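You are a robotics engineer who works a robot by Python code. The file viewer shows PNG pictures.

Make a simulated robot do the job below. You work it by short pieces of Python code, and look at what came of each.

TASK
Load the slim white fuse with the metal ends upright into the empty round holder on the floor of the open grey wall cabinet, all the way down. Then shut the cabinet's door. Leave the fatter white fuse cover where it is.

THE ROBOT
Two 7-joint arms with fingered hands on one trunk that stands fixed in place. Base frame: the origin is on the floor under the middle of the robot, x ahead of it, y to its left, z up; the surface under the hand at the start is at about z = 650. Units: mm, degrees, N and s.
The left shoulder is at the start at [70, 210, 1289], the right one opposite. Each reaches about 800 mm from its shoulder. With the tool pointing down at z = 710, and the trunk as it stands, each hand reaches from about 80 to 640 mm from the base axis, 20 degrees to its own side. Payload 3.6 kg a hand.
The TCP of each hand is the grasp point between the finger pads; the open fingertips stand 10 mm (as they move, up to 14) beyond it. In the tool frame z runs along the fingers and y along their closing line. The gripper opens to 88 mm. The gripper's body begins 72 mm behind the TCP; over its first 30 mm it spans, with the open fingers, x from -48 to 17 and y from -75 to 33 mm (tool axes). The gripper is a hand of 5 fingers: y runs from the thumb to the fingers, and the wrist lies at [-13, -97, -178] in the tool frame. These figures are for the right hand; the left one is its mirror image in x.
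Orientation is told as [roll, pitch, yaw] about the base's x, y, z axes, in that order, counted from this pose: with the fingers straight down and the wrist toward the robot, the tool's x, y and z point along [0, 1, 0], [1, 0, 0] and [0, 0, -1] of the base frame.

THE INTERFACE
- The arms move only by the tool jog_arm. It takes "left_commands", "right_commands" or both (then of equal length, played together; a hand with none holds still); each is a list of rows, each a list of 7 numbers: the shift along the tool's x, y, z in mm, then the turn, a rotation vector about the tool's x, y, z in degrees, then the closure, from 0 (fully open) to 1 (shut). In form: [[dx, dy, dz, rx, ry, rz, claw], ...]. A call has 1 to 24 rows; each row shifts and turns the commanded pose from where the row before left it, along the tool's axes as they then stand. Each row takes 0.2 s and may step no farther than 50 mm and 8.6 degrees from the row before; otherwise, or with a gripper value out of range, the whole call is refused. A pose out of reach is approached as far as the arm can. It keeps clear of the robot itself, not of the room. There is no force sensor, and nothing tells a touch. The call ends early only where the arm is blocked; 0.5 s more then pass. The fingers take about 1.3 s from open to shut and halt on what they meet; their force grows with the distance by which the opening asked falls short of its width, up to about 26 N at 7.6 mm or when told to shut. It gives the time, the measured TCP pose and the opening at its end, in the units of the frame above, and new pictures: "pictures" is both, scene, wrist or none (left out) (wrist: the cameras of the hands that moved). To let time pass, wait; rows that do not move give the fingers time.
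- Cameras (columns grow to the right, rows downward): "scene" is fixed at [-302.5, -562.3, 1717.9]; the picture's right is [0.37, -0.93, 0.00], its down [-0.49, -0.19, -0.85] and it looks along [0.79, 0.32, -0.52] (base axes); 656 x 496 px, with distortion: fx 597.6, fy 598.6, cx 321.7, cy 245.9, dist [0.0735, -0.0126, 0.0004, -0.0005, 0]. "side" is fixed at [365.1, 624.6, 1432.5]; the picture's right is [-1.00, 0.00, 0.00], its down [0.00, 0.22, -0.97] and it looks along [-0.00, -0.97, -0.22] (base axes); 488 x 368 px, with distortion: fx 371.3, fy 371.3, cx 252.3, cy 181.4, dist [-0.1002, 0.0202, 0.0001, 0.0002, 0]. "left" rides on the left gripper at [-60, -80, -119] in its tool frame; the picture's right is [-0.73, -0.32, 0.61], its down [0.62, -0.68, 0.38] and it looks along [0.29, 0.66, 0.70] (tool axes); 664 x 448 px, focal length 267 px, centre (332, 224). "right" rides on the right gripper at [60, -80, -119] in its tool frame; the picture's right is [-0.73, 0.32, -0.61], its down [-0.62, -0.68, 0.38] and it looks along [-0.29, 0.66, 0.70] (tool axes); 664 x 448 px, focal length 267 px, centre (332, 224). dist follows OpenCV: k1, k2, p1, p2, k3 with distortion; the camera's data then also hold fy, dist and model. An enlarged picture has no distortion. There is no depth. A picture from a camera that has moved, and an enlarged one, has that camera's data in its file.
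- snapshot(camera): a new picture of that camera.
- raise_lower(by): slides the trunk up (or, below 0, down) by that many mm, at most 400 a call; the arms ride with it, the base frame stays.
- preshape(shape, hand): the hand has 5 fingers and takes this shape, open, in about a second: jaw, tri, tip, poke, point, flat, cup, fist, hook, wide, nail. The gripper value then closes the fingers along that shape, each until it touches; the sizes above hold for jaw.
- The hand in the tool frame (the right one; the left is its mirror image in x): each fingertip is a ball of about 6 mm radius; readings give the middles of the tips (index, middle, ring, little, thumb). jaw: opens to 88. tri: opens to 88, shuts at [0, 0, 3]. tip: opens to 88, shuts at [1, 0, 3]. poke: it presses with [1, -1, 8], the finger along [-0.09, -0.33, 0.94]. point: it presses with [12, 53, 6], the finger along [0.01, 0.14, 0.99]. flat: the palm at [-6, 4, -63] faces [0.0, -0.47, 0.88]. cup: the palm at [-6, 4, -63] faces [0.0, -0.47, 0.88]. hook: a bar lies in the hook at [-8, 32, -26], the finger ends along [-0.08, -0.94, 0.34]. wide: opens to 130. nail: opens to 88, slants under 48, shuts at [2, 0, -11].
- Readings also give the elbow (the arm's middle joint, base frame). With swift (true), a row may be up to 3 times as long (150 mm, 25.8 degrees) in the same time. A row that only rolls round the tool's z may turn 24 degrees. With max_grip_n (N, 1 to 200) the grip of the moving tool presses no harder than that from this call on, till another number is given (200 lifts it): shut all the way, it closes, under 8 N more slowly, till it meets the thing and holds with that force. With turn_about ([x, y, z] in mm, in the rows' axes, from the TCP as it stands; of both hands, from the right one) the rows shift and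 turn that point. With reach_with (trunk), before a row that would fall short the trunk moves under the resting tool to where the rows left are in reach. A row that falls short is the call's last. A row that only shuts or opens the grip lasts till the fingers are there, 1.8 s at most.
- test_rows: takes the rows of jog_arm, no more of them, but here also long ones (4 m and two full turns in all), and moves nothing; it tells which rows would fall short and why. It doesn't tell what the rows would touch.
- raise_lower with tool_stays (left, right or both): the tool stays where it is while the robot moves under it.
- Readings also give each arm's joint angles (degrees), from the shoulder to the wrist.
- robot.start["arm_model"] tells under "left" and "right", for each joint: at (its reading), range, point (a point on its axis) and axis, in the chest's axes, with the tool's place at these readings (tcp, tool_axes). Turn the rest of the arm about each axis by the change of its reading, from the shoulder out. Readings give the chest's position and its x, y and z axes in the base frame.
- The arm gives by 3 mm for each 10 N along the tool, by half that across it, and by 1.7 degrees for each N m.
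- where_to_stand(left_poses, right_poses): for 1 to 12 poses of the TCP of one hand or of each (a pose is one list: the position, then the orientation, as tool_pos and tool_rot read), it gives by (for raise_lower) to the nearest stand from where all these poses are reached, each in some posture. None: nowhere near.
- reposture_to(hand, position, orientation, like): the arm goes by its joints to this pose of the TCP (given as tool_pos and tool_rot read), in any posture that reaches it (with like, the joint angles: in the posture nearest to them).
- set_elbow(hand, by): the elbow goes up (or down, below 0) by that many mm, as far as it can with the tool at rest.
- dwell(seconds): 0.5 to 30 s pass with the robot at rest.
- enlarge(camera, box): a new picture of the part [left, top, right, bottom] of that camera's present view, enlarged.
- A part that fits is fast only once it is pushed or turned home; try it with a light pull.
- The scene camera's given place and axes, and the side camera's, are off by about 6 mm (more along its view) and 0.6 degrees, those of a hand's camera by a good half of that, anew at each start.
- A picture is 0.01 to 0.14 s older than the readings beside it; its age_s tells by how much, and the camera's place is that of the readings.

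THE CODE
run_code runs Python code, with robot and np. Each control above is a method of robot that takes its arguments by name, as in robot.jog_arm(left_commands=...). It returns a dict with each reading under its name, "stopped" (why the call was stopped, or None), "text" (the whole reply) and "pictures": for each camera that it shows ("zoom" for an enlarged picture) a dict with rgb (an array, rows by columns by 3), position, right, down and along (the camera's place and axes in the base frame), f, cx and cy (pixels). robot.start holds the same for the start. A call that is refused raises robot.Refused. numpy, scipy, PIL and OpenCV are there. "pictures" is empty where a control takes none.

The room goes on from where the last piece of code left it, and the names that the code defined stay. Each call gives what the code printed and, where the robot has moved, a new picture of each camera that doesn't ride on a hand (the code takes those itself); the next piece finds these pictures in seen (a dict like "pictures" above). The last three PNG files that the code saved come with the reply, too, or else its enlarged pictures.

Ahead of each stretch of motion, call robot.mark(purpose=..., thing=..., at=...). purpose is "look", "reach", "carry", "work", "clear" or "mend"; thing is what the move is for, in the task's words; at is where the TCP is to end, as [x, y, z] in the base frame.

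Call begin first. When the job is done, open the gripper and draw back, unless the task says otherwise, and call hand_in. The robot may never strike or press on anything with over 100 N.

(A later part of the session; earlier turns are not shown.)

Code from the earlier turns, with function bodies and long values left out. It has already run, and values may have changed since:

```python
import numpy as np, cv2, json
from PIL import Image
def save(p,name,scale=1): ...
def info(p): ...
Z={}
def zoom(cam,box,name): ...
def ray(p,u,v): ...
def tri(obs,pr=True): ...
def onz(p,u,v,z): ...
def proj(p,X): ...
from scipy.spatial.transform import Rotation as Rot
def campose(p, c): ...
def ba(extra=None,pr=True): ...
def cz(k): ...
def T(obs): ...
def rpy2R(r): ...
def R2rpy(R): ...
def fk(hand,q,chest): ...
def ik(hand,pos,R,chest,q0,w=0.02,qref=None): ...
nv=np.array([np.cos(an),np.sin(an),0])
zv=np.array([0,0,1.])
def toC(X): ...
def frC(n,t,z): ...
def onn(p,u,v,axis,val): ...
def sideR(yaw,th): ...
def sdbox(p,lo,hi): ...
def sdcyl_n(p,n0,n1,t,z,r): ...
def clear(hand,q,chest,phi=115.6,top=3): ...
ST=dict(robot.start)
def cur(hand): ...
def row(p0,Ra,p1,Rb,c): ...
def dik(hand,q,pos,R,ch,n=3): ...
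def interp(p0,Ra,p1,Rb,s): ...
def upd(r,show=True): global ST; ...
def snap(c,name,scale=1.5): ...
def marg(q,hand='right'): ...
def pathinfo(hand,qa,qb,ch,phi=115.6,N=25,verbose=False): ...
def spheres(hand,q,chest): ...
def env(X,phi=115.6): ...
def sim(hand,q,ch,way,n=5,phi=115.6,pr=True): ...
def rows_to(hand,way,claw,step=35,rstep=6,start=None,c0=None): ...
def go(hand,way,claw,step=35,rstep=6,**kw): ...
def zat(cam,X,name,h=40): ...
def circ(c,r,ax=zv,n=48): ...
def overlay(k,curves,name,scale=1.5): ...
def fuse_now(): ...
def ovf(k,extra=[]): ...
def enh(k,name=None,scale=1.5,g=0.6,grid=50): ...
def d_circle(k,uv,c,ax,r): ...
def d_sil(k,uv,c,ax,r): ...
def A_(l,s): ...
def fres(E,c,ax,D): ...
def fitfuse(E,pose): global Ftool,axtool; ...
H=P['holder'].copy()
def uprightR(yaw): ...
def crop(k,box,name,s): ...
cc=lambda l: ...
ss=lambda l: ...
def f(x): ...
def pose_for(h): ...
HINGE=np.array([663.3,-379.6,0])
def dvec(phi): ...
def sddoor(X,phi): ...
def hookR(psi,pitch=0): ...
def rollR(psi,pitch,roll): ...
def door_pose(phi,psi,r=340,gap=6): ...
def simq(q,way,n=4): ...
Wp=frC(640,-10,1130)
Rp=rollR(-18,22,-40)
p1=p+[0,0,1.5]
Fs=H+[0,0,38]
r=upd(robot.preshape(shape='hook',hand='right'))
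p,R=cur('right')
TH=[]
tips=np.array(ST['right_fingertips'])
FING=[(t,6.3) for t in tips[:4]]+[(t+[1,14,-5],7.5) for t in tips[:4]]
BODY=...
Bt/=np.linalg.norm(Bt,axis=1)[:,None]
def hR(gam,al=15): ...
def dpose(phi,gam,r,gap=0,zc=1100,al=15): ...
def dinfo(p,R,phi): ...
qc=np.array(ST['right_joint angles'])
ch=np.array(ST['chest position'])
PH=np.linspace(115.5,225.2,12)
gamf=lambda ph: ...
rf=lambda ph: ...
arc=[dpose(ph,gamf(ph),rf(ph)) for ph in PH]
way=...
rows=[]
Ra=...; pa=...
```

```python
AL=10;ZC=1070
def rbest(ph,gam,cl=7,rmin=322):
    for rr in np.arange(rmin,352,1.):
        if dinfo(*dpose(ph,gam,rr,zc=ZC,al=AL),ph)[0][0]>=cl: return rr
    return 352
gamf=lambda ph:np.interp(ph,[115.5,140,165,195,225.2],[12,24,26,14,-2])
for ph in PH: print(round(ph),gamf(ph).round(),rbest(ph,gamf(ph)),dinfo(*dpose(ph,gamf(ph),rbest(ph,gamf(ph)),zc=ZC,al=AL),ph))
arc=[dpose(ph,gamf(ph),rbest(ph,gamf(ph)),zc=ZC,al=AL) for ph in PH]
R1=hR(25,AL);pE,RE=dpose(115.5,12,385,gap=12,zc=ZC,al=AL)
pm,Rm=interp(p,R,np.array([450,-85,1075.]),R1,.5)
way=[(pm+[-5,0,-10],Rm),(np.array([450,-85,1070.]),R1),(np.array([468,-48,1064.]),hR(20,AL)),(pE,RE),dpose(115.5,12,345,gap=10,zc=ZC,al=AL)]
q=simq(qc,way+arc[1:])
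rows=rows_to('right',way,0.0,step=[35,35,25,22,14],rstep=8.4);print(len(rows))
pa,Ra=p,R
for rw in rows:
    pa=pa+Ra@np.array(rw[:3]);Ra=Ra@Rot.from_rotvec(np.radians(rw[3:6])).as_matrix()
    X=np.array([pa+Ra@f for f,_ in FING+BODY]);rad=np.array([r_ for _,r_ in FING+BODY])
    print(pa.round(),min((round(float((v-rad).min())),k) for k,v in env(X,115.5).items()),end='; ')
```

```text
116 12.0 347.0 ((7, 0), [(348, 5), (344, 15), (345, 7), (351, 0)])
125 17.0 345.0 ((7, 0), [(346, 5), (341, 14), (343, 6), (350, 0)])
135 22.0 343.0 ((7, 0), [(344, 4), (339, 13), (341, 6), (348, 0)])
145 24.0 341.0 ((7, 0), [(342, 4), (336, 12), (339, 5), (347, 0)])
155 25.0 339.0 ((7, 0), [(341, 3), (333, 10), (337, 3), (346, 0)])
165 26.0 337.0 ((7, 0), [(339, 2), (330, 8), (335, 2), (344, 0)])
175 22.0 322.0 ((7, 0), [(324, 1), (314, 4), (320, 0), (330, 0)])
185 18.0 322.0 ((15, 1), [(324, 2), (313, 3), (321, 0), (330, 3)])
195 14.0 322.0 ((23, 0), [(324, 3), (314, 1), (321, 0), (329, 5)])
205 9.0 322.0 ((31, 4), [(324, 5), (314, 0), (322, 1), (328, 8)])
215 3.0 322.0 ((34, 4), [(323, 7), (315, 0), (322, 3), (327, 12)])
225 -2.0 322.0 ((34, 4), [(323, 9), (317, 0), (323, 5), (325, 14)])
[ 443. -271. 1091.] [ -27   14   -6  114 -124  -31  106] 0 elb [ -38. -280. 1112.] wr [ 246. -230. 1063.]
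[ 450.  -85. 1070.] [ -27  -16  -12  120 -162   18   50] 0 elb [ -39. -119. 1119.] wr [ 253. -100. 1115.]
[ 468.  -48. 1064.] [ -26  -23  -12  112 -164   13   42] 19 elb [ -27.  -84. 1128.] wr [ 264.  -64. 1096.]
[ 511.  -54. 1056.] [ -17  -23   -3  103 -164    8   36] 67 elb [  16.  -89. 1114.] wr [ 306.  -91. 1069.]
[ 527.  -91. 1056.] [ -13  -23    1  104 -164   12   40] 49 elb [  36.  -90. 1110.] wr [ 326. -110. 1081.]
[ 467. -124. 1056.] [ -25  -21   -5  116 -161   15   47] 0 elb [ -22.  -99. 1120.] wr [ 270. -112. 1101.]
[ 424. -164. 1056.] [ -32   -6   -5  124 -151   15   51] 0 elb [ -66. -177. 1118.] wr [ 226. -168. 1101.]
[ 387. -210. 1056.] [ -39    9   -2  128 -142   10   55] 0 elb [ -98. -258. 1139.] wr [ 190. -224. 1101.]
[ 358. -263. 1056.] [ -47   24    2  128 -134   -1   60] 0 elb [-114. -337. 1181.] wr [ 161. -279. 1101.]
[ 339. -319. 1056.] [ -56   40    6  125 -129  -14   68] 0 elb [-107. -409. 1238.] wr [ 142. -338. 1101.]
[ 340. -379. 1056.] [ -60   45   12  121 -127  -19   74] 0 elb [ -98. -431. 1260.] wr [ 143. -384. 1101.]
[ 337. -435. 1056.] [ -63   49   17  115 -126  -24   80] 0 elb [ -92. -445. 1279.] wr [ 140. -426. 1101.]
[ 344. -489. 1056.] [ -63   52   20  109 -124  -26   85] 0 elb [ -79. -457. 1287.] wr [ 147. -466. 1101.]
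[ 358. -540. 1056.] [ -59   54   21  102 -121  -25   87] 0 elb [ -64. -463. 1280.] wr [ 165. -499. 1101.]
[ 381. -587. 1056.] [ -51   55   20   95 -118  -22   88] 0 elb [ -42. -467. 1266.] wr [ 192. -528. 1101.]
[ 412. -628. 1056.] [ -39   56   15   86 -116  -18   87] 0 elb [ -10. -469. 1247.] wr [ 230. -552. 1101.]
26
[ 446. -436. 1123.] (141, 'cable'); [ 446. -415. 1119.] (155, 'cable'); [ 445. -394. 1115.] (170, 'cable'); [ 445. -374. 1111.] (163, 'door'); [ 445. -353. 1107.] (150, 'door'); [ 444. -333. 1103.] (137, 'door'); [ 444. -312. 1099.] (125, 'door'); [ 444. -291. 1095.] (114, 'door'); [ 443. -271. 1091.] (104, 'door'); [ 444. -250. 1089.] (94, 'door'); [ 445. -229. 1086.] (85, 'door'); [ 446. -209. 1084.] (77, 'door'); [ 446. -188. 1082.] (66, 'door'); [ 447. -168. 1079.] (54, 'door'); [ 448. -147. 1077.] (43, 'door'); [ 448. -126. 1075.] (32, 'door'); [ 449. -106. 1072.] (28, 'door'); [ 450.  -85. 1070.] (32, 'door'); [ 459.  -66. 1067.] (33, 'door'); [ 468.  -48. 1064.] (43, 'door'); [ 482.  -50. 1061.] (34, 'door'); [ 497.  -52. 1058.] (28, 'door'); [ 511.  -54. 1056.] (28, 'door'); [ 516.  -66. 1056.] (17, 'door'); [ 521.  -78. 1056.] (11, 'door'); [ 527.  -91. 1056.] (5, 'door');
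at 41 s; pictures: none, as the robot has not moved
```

```python
def chain(start,rows):
    pa,Ra=start;out=[]
    for rw in rows:
        pa=pa+Ra@np.array(rw[:3]);Ra=Ra@Rot.from_rotvec(np.radians(rw[3:6])).as_matrix();out.append((pa,Ra))
    return out
def plan(AL_,ZC_,gp,mid,rollf):
    global AL,ZC
    AL,ZC=AL_,ZC_
    gf=lambda ph:np.interp(ph,[115.5,140,165,195,225.2],gp)
    rf=lambda ph:np.interp(ph,[115.5,140,165,190,225.2],[346,340,334,325,322])
    arc=[dpose(ph,gf(ph),rf(ph),zc=ZC,al=AL) for ph in np.linspace(115.5,225.2,23)]
    pE,RE=dpose(115.5,gp[0],383,gap=10,zc=ZC,al=AL)
    way=[(np.array(mid,float),hR(gp[0]-6,AL+4)@Rot.from_rotvec(Bt[0]*np.radians(rollf)).as_matrix()),(np.array([450,-95,pE[2]+5]),hR(gp[0]+6,AL)@Rot.from_rotvec(Bt[0]*np.radians(10)).as_matrix()),(np.array([472,-56,pE[2]]),hR(gp[0]+4,AL)),(pE,RE),dpose(115.5,gp[0],346,gap=8,zc=ZC,al=AL)]
    return way,arc,gf,rf
for cfg in((15,1075,[10,18,20,12,-2],[445,-270,1100],65),(18,1070,[12,22,24,14,-2],[450,-270,1095],65),(15,1075,[10,18,20,12,-2],[455,-270,1100],55)):
    way,arc,gf,rf=plan(*cfg)
    rows=rows_to('right',way,0.0,step=[35,35,25,22,14],rstep=8.5);poses=chain((p,R),rows)
    q=qc.copy();Q=[];cl=[]
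    for pb,Rb in poses+arc: q,e=dik('right',q,pb,Rb,ch,n=2);Q.append(q)
    for pb,Rb in poses[:-3]:
        X=np.array([pb+Rb@f for f,_ in FING+BODY]);rad=np.array([r_ for _,r_ in FING+BODY]);cl.append(min((round(float((v-rad).min())),k) for k,v in env(X,115.5).items()))
    Q=np.array(Q);print(cfg,len(rows),min(cl));print(Q.min(0).round(),Q.max(0).round(),Q[len(rows)].round(),Q[-1].round())
    print([dinfo(*a,ph)[0][0] for a,ph in zip(arc,np.linspace(115.5,225.2,23))])
    rr=[];pa,Ra=p,R
    for pb,Rb in way+arc[2::2]: rr.append(row(pa,Ra,pb,Rb,0));pa,Ra=pb,Rb
    print(robot.test_rows(right_commands=rr)['text'].split('\n')[0])
```

```text
(15, 1075, [10, 18, 20, 12, -2], [445, -270, 1100], 65) 27 (19, 'door')
[-30.  16. -70.  90. -78. -73. -14.] [ 23.  97.  14. 136.  -4. -36. 117.] [ 22.  26. -65. 108. -42. -70. -13.] [  1.  91. -60.  90. -72. -45.  79.]
[8, 8, 7, 7, 7, 6, 7, 8, 7, 7, 7, 8, 10, 13, 17, 21, 25, 29, 33, 34, 36, 36, 37]
every row is in reach
(18, 1070, [12, 22, 24, 14, -2], [450, -270, 1095], 65) 27 (19, 'door')
[-30.  16. -72.  90. -80. -73. -16.] [ 25.  98.  14. 135.   2. -36. 117.] [ 24.  27. -67. 109. -37. -70. -14.] [  4.  92. -62.  90. -70. -42.  77.]
[8, 8, 8, 7, 6, 6, 6, 7, 8, 8, 8, 8, 9, 12, 15, 19, 23, 28, 33, 35, 37, 38, 38]
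every row is in reach
(15, 1075, [10, 18, 20, 12, -2], [455, -270, 1100], 55) 26 (19, 'door')
[-29.  15. -69.  90. -78. -72. -15.] [ 22.  97.  14. 135.  -6. -36. 117.] [ 21.  25. -64. 108. -42. -69. -13.] [ -1.  91. -58.  90. -72. -45.  79.]
[8, 8, 7, 7, 7, 6, 7, 8, 7, 7, 7, 8, 10, 13, 17, 21, 25, 29, 33, 34, 36, 36, 37]
every row is in reach
at 41 s; pictures: scene, side
```

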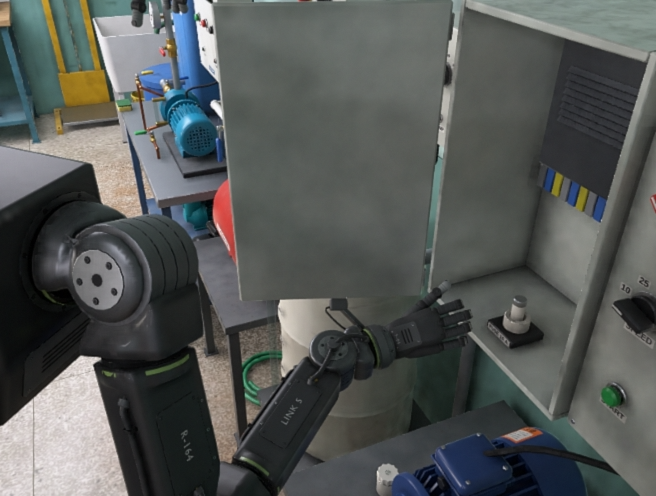

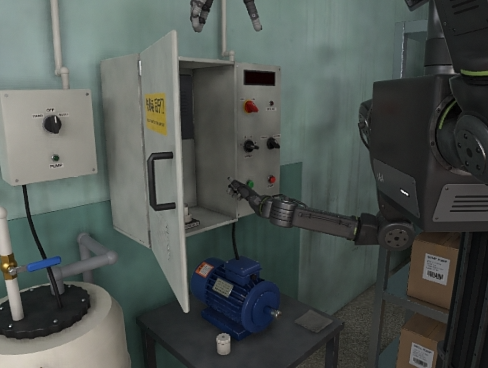

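```python
way,arc,gf,rf=plan(15,1075,[10,18,20,12,-2],[450,-270,1100],55)
way[1]=(way[1][0]+[-7,7,0],way[1][1]);way[2]=(way[2][0]+[-2,5,0],way[2][1])
rows=rows_to('right',way[:4],0.0,step=[35,35,25,22],rstep=8.5);print(len(rows))
t=robot.test_rows(right_commands=rows)['text'].split('\n')[0];print(t)
assert t.startswith('every') and len(rows)<=24
r=upd(robot.jog_arm(right_commands=rows))
p,R=cur('right');print(p-way[3][0],ST['right_fingertips'],dinfo(p,R,115.5))
zat('side',p,'sO1',35);snap('right','rO0')
d,o=dvec(115.5)
edge=[HINGE+d*359+o*oo+zv*z for z in np.arange(1000,1200,5) for oo in(-1,-13)]
tp=[(circ(p+R@np.array(f),6,ax=-np.array(Z['sO1']['along']),n=16),(0,255,0)) for f in ST['right_fingertips']]
overlay('sO1',[(edge,(255,0,0))]+tp,'ov_sO1.png',2);overlay('rO0',[(edge,(255,0,0))],'ov_rO0.png')
```

```text
23
every row is in reach
t 46.7 stopped None chest [2.9, -1.4, 1389.9]
  right [508.7, -58.0, 1060.9] [ 401.8  317.3 1060.9] [-80.1, 11.4, 52.6] w 39.8 q [16.9, 16.7, -60.1, 105.0, -47.2, -67.9, -19.1] elbowC [ 314.  -74. 1105.]
  left [410.5, -31.4, 1549.3] [ 313.4  267.  1549.3] [0.1, 0.2, 0.0] w 87.9 q [159.3, 11.0, -109.3, 87.4, -57.4, 80.8, -111.8] elbowC [ -38.  303. 1673.]
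[ 2.90703726 -0.8050486  -1.02322398] [[7.6, 28.2, -13.5], [-8.9, 31.4, -8.6], [-23.4, 25.7, -13.2], [-39.0, 18.3, -26.1], [40.8, 39.9, -35.5]] ((43, 0), [(383, 13), (378, 24), (379, 17), (385, 12)])
sO1 (372, 488, 3) {'position': array([ 365.1,  624.6, 1432.5]), 'right': array([-1.    ,  0.0031,  0.    ]), 'down': array([ 7.000e-04,  2.231e-01, -9.748e-01]), 'along': array([-0.003 , -0.9748, -0.2231]), 'f': 1891.8, 'cx': 607.2, 'cy': -351.0, 'age_s': 0.056}
at 47 s; pictures: scene, side, rO0.png, ov_sO1.png, ov_rO0.png
```

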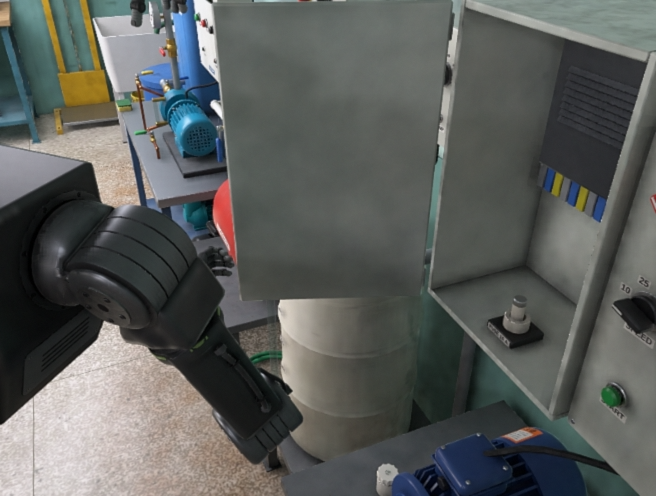

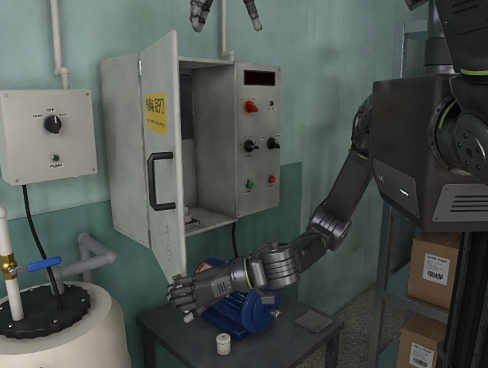

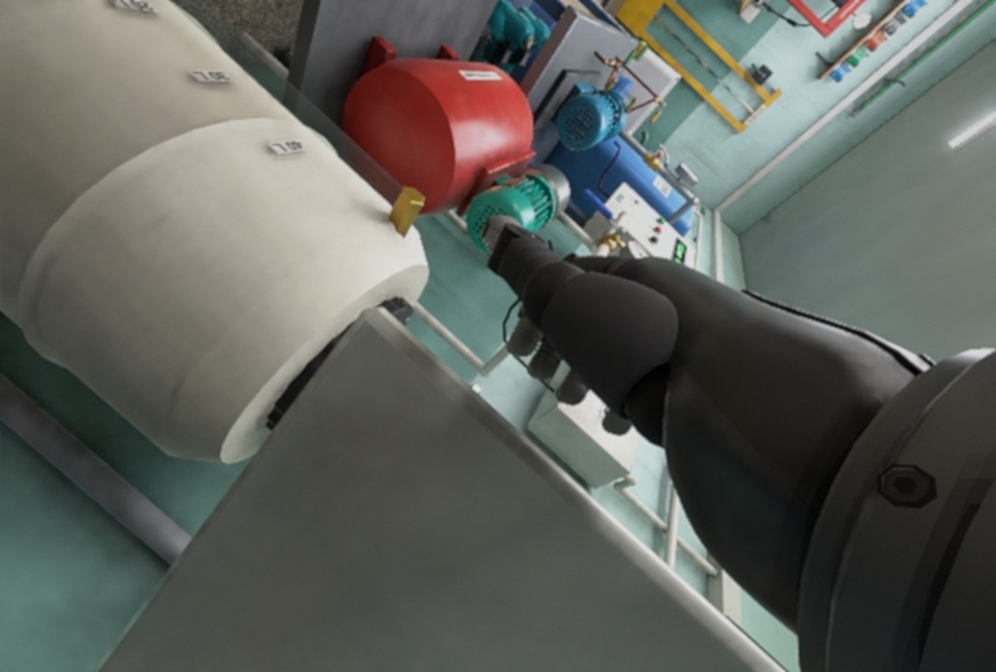

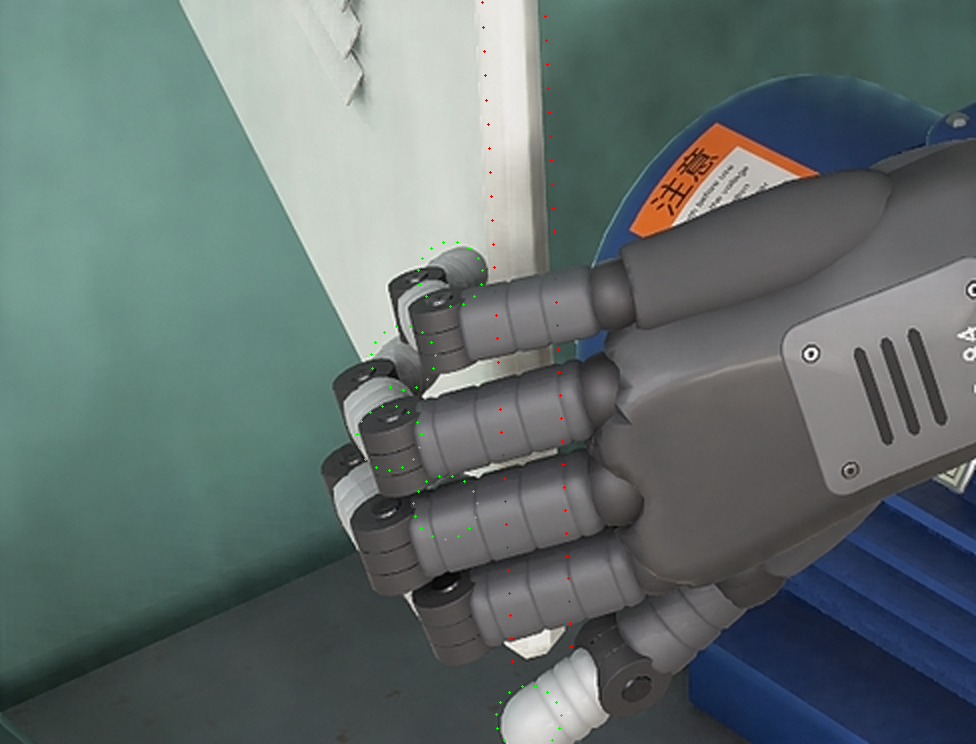

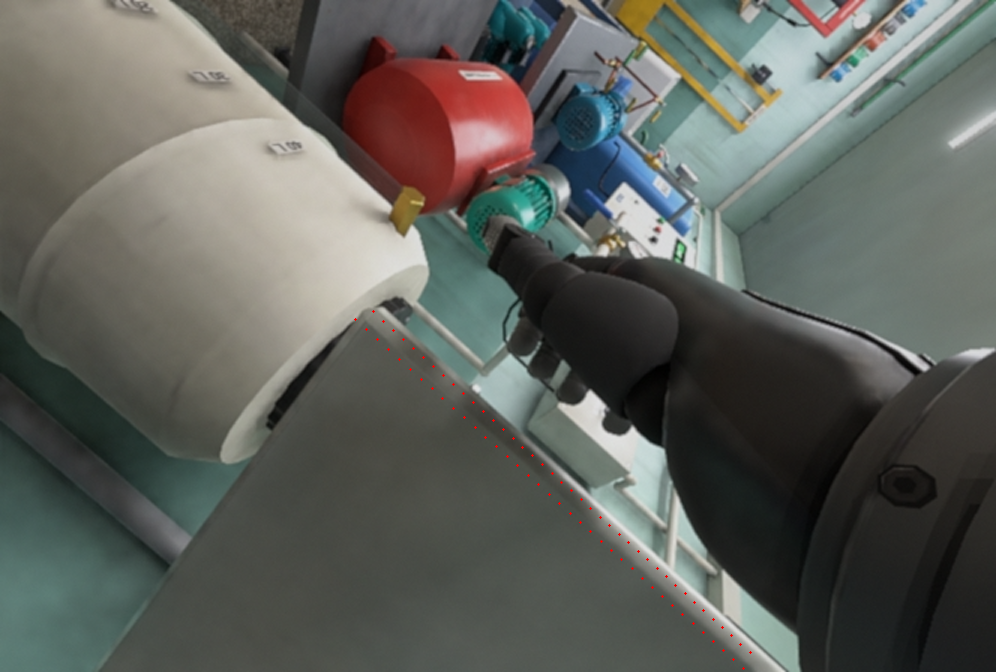

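```python
tips=np.array(ST['right_fingertips']);FING=[(t,6.3) for t in tips[:4]]+[(t+[1,14,-5],7.5) for t in tips[:4]]
rf=lambda ph:np.interp(ph,[115.5,140,165,190,225.2],[346,340,334,325,322])
DP=lambda ph,gap=0,r=None:dpose(ph,gf(ph),rf(ph) if r is None else r,gap=gap,zc=ZC,al=AL)
st=np.array([1.5,3]+[5]*16+[4,2.5,1.5]);phs=115.5+np.cumsum(st);print(phs[-1])
poses=[DP(115.5,10,368),DP(115.5,9,353),DP(115.5,5,346)]+[DP(ph) for ph in phs]
print([dinfo(*a,ph)[0][0] for a,ph in zip(poses[3:],phs)])
rows=[];pa,Ra=cur('right')
for pb,Rb in poses: rows.append(row(pa,Ra,pb,Rb,0));pa,Ra=pb,Rb
t=robot.test_rows(right_commands=rows)['text'].split('\n')[0];print(len(rows),t)
assert t.startswith('every')
robot.mark(purpose='work',thing="cabinet's door, swung shut",at=[float(v) for v in DP(225.2)[0]])
r=upd(robot.jog_arm(right_commands=rows))
p,R=cur('right');print(p-poses[-1][0],ST['right_fingertips'],dinfo(p,R,phs[-1]))
snap('right','rP0');snap('side','sP0');snap('scene','cP0')
def dedge(ph):
    d,o=dvec(ph);return [HINGE+d*360-o+zv*z for z in np.arange(1000,1548,12)]+[HINGE+d*r_-o+zv*z for r_ in np.arange(0,360,12) for z in(1000,1547)]
for k in('rP0','sP0','cP0'): overlay(k,[(dedge(phs[-1]),(255,0,0))],'ov_'+k+'.png',1.5 if k!='sP0' else 2)
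```

```text
208.0
[8, 8, 8, 8, 8, 7, 7, 7, 7, 7, 7, 9, 11, 13, 17, 21, 25, 29, 32, 33, 33]
24 every row is in reach
t 52.7 stopped None chest [2.2, -2.6, 1391.4]
  right [357.7, -553.9, 1062.7] [ 644.1 -141.  1062.7] [-79.7, 11.2, 48.2] w 39.9 q [-21.8, 99.2, -53.0, 106.3, -72.9, -62.7, 75.4] elbowC [ 433. -298. 1407.]
  left [409.8, -32.4, 1549.0] [ 313.6  265.8 1549. ] [0.1, 0.2, 0.0] w 87.9 q [159.2, 11.2, -109.4, 87.5, -57.5, 80.8, -111.9] elbowC [ -37.  302. 1672.]
[-5.68737441 -0.59775172  0.67461613] [[7.6, 28.2, -13.5], [-8.9, 31.4, -8.6], [-23.4, 25.7, -13.2], [-39.0, 17.9, -25.3], [40.8, 39.9, -35.5]] ((36, 4), [(332, 7), (323, 2), (326, 3), (333, 11)])
at 53 s; pictures: scene, side, ov_rP0.png, ov_sP0.png, ov_cP0.png
```

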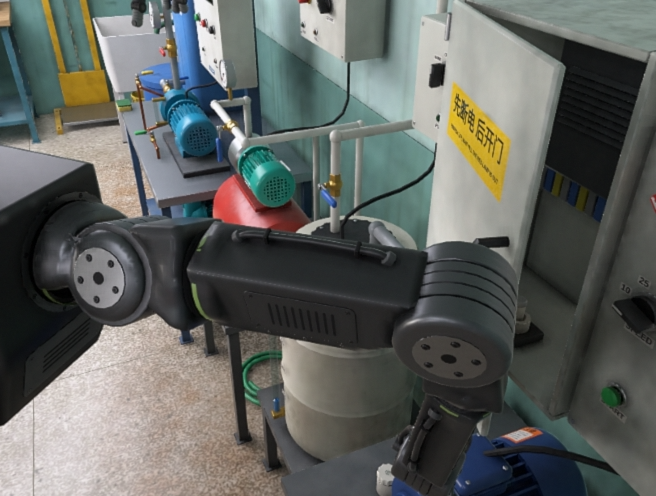

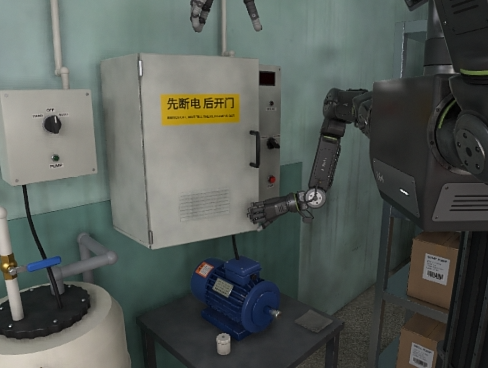

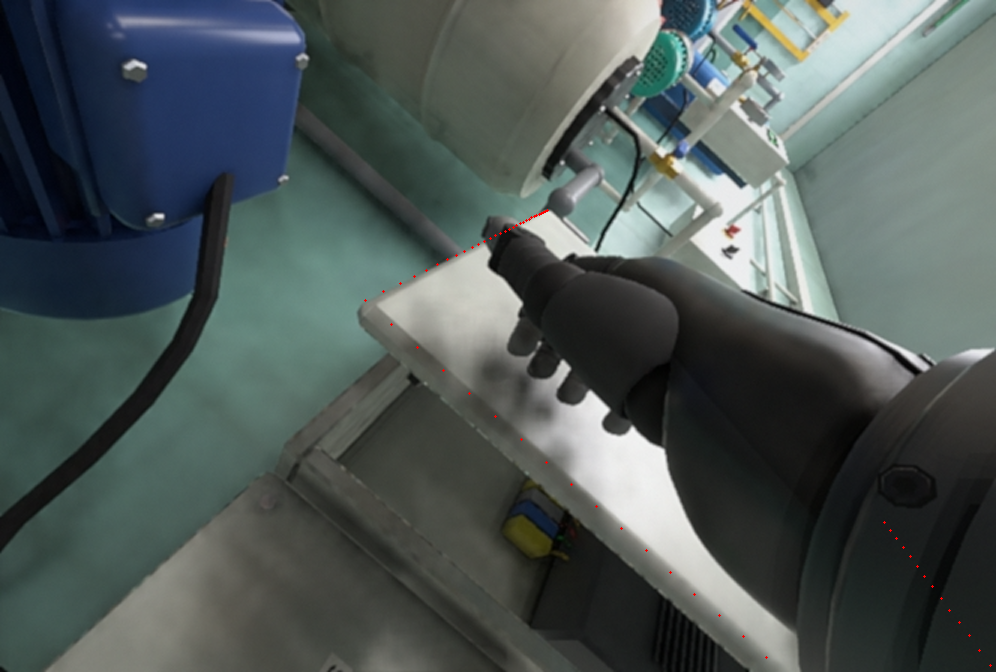

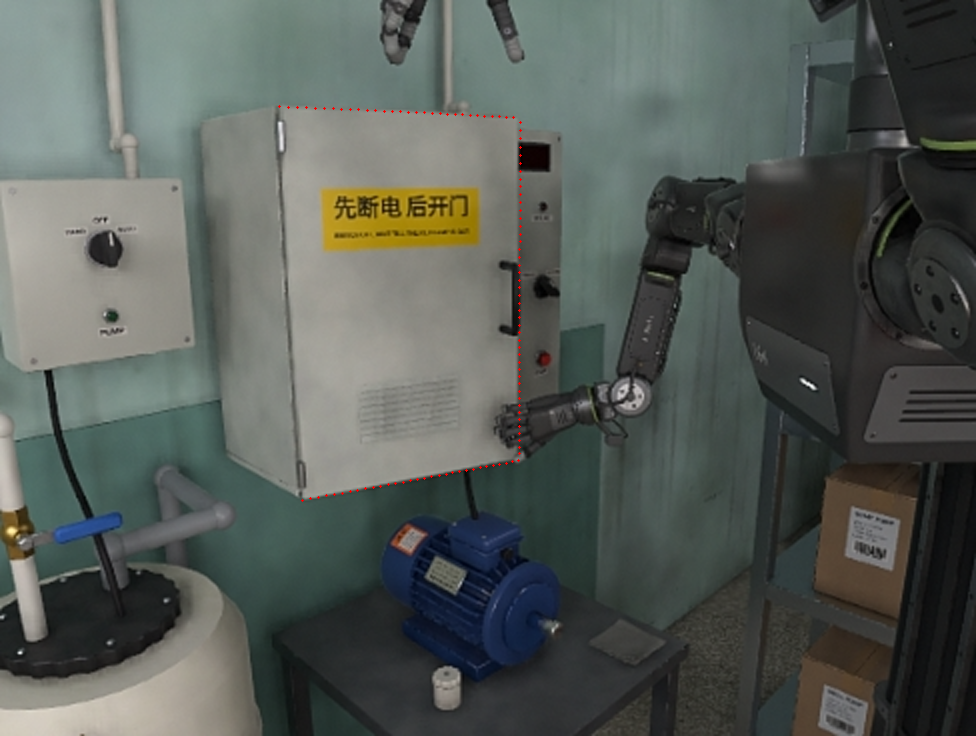

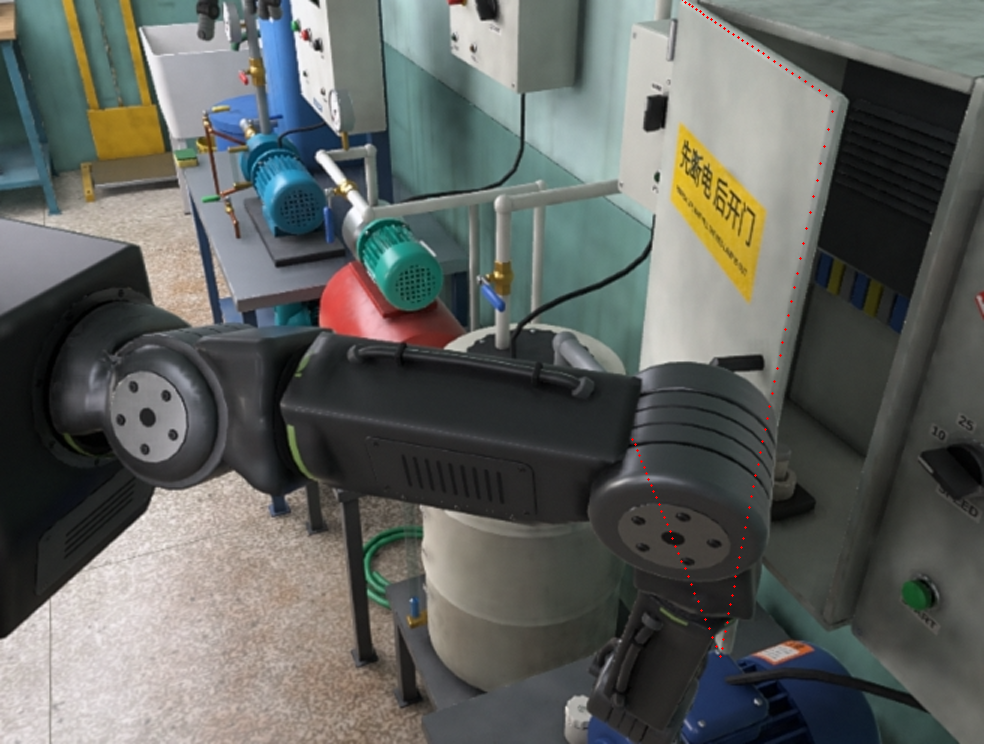

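```python
phs=[211,214.5,218,221,223,224.5,225.4]
poses=[DP(ph,0,r_) for ph,r_ in zip(phs,[326,324,322,320,320,320,320])]+[DP(225.4,-2,320)]
rows=[];pa,Ra=cur('right')
for pb,Rb in poses: rows.append(row(pa,Ra,pb,Rb,0));pa,Ra=pb,Rb
t=robot.test_rows(right_commands=rows)['text'].split('\n')[0];print(len(rows),t)
assert t.startswith('every')
r=upd(robot.jog_arm(right_commands=rows))
p,R=cur('right');print(toC(p-poses[-1][0]),ST['right_fingertips'],dinfo(p,R,225.4))
snap('right','rQ0')
zat('scene',frC(745,-150,1540),'cQ1',41);zat('right',frC(745,-160,1010),'rQ1',60)
```

```text
8 every row is in reach
t 54.8 stopped None chest [0.4, -1.1, 1391.5]
  right [414.3, -622.9, 1061.1] [ 732.9 -150.1 1061.1] [-80.0, 11.3, 40.8] w 39.6 q [-15.4, 91.1, -43.6, 90.1, -71.1, -45.2, 77.8] elbowC [ 424. -303. 1370.]
  left [408.7, -31.5, 1549.3] [ 312.2  265.6 1549.3] [0.1, 0.2, 0.0] w 87.9 q [159.1, 11.0, -109.4, 87.2, -57.5, 80.8, -111.9] elbowC [ -38.  303. 1674.]
[-7.16171562  1.85234386 -0.92538387] [[7.6, 28.2, -13.5], [-7.7, 29.8, -10.6], [-23.4, 25.7, -13.2], [-39.0, 17.9, -25.3], [40.8, 39.9, -35.5]] ((40, 4), [(320, 14), (315, 5), (317, 8), (320, 18)])
cQ1 (502, 656, 3) {'position': array([-302.5, -562.3, 1717.9]), 'right': array([ 0.3697, -0.9292,  0.    ]), 'down': array([-0.4852, -0.193 , -0.8528]), 'along': array([ 0.7924,  0.3153, -0.5222]), 'f': 3697.2, 'cx': -1367.1, 'cy': 1370.3, 'age_s': 0.108}
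rQ1 (448, 664, 3) {'position': array([ 267. , -583.1, 1038.4]), 'right': array([0.0543, 0.6687, 0.7416]), 'down': array([-0.1075, -0.7344,  0.6702]), 'along': array([ 0.9927, -0.1161,  0.0321]), 'f': 997.1, 'cx': 656.5, 'cy': 164.3, 'age_s': 0.044}
at 55 s; pictures: scene, side, rQ0.png, cQ1.png, rQ1.png
```

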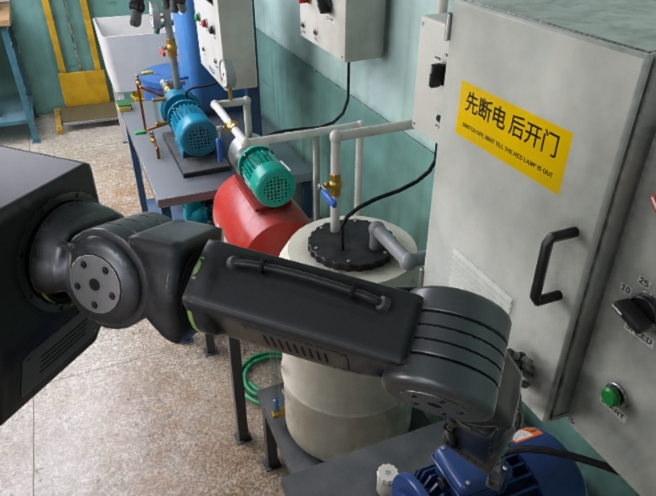

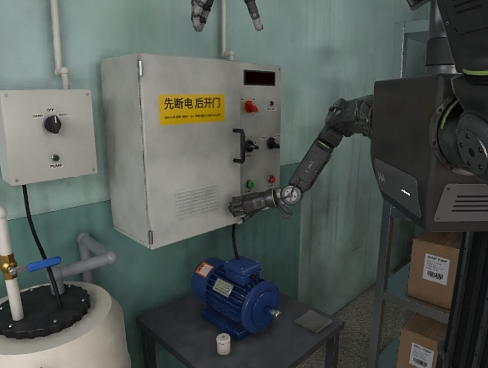

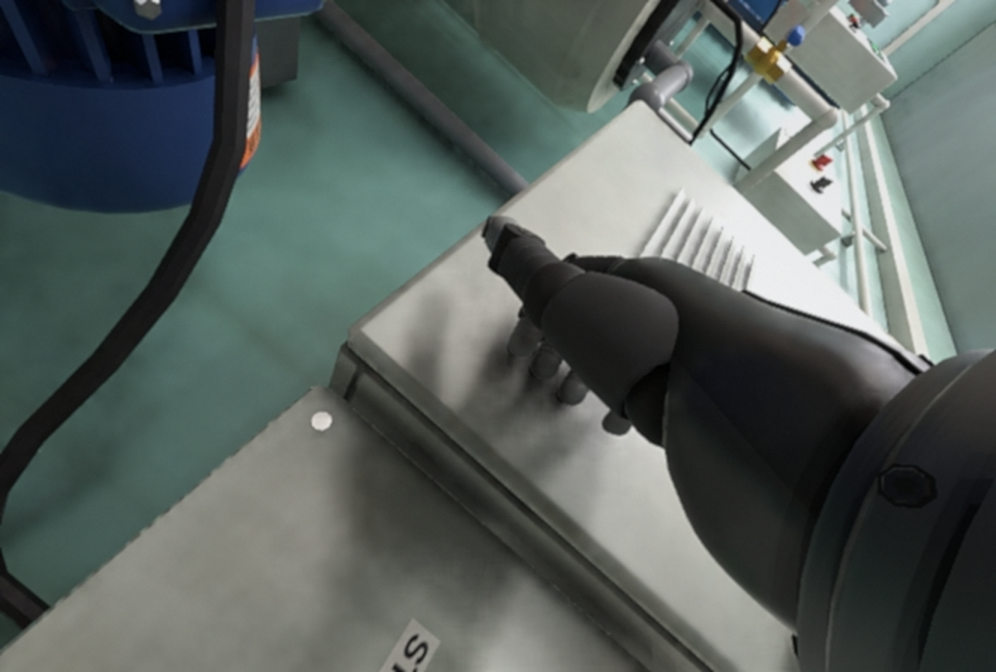

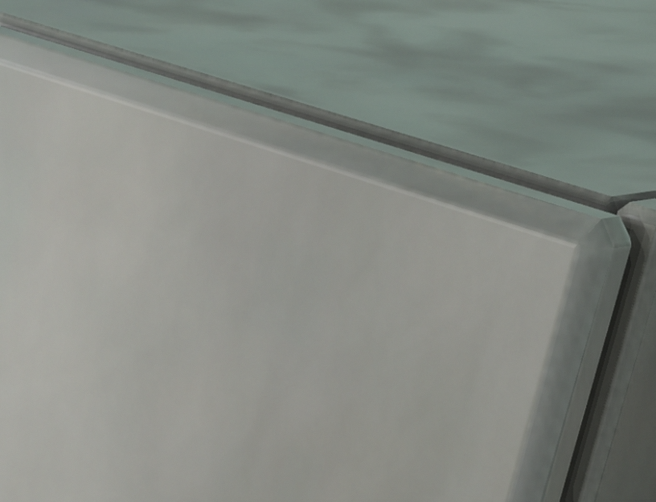

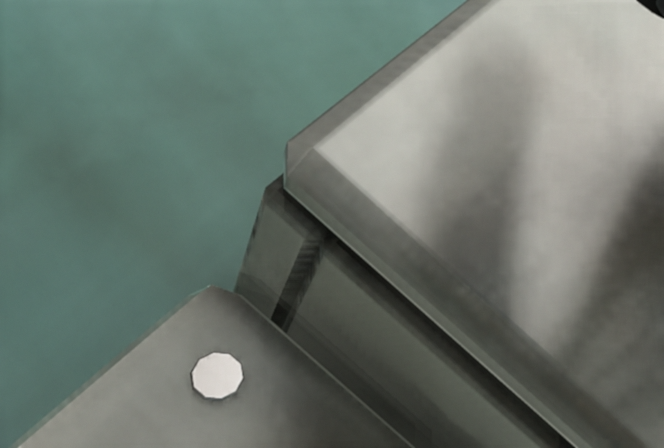

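```python
p,R=cur('right');pend=p-125*nv+[0,0,10]
rows=rows_to('right',[(p-20*nv,R),(pend,R)],0.0,step=[10,27])
t=robot.test_rows(right_commands=rows)['text'].split('\n')[0];print(t)
assert t.startswith('every')
robot.mark(purpose='clear',thing="cabinet's door",at=[float(v) for v in pend])
r=upd(robot.jog_arm(right_commands=rows))
zat('scene',frC(745,-150,1540),'cR1',41)
print('seam diff',np.abs(Z['cR1']['rgb'].astype(float)-Z['cQ1']['rgb']).mean())
zoom('side',[90,40,300,260],'sR1');zoom('side',[130,280,260,368],'sR2')
a=np.hstack([Z['z3']['rgb'],Z['sR2']['rgb']]);Image.fromarray(a.astype(np.uint8)).save('cover_cmp.png')
a=np.hstack([Z['cQ1']['rgb'],Z['cR1']['rgb']]);Image.fromarray(a.astype(np.uint8)).save('seam_cmp.png')
a=np.hstack([Z['side0']['rgb'][60:215,230:290],seen['side']['rgb'][60:215,230:290],robot.snapshot(camera='side')['pictures']['side']['rgb'][60:215,230:290]]);Image.fromarray(cv2.resize(a.astype(np.uint8),None,fx=4,fy=4,interpolation=cv2.INTER_CUBIC)).save('panel_cmp.png')
```

```text
every row is in reach
t 56.6 stopped None chest [2.8, -2.8, 1391.0]
  right [330.4, -538.9, 1072.0] [ 614.2 -149.6 1072. ] [-80.0, 11.4, 40.3] w 39.9 q [-21.5, 100.8, -56.1, 115.4, -62.4, -70.6, 67.3] elbowC [ 429. -299. 1420.]
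  left [409.4, -31.9, 1549.1] [ 313.   265.8 1549.1] [0.1, 0.2, 0.0] w 87.9 q [159.2, 11.2, -109.4, 87.5, -57.5, 80.8, -111.9] elbowC [ -38.  307. 1674.]
cR1 (502, 656, 3) {'position': array([-302.5, -562.3, 1717.9]), 'right': array([ 0.3697, -0.9292,  0.    ]), 'down': array([-0.4852, -0.193 , -0.8528]), 'along': array([ 0.7924,  0.3153, -0.5222]), 'f': 3697.2, 'cx': -1367.1, 'cy': 1370.3, 'age_s': 0.101}
seam diff 1.5976146228095747
sR1 (372, 488, 3) {'position': array([ 365.1,  624.6, 1432.5]), 'right': array([-1.    ,  0.0031,  0.    ]), 'down': array([ 7.000e-04,  2.231e-01, -9.748e-01]), 'along': array([-0.003 , -0.9748, -0.2231]), 'f': 609.4, 'cx': 342.0, 'cy': 240.1, 'age_s': 0.053}
sR2 (372, 488, 3) {'position': array([ 365.1,  624.6, 1432.5]), 'right': array([-1.    ,  0.0031,  0.    ]), 'down': array([ 7.000e-04,  2.231e-01, -9.748e-01]), 'along': array([-0.003 , -0.9748, -0.2231]), 'f': 1344.2, 'cx': 459.3, 'cy': -343.9, 'age_s': 0.053}
at 57 s; pictures: scene, side, cover_cmp.png, seam_cmp.png, panel_cmp.png
```

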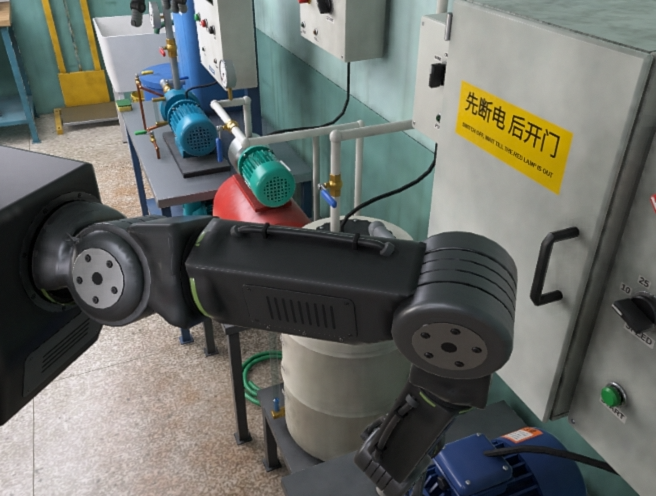

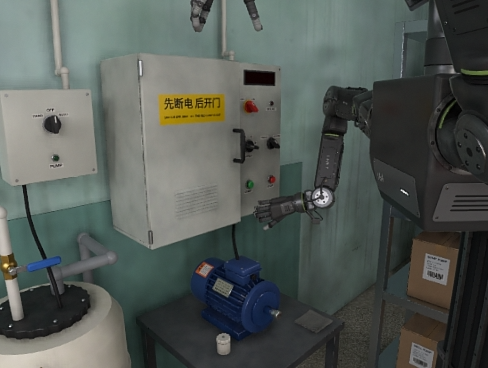

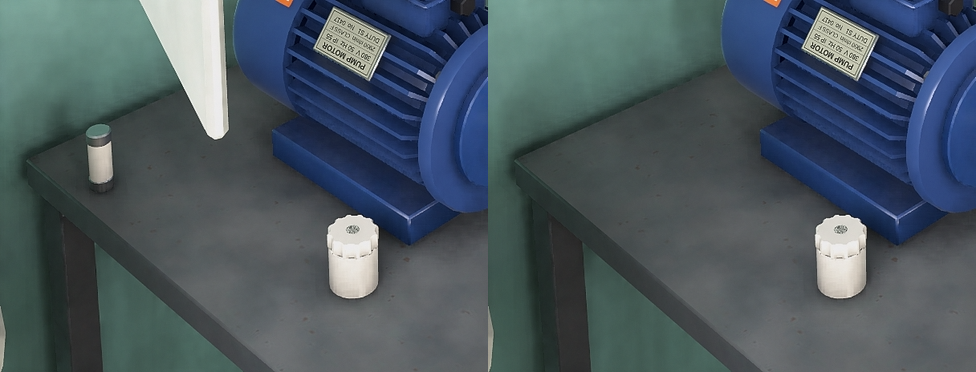

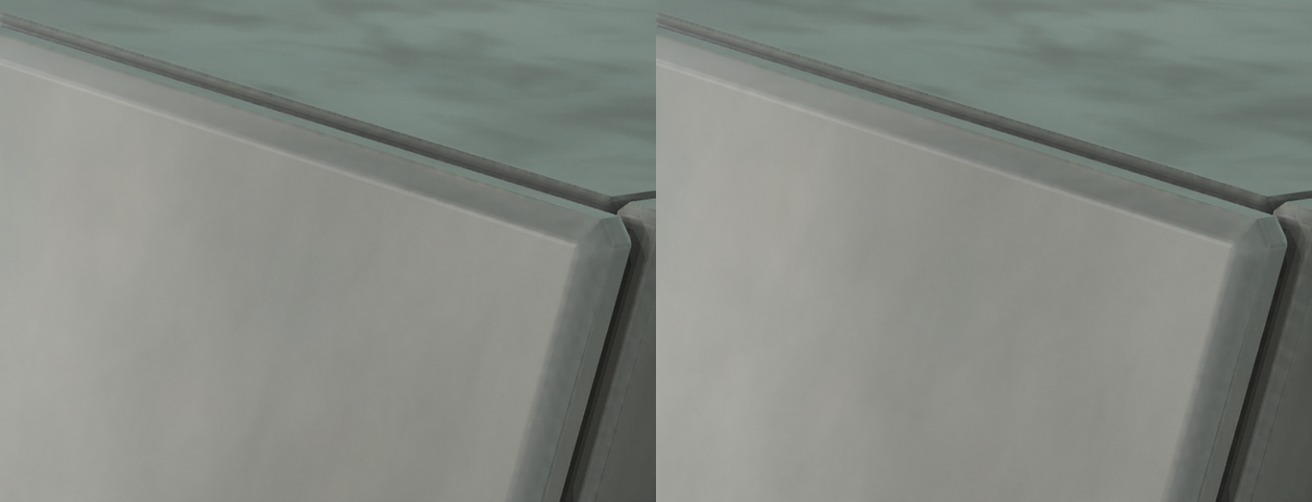

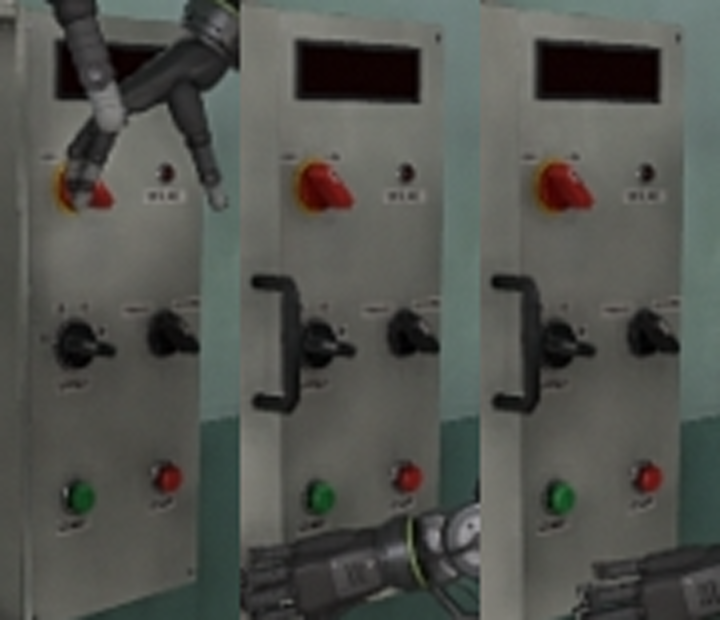

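Request:
hand_in()

```text
Handed in.
```

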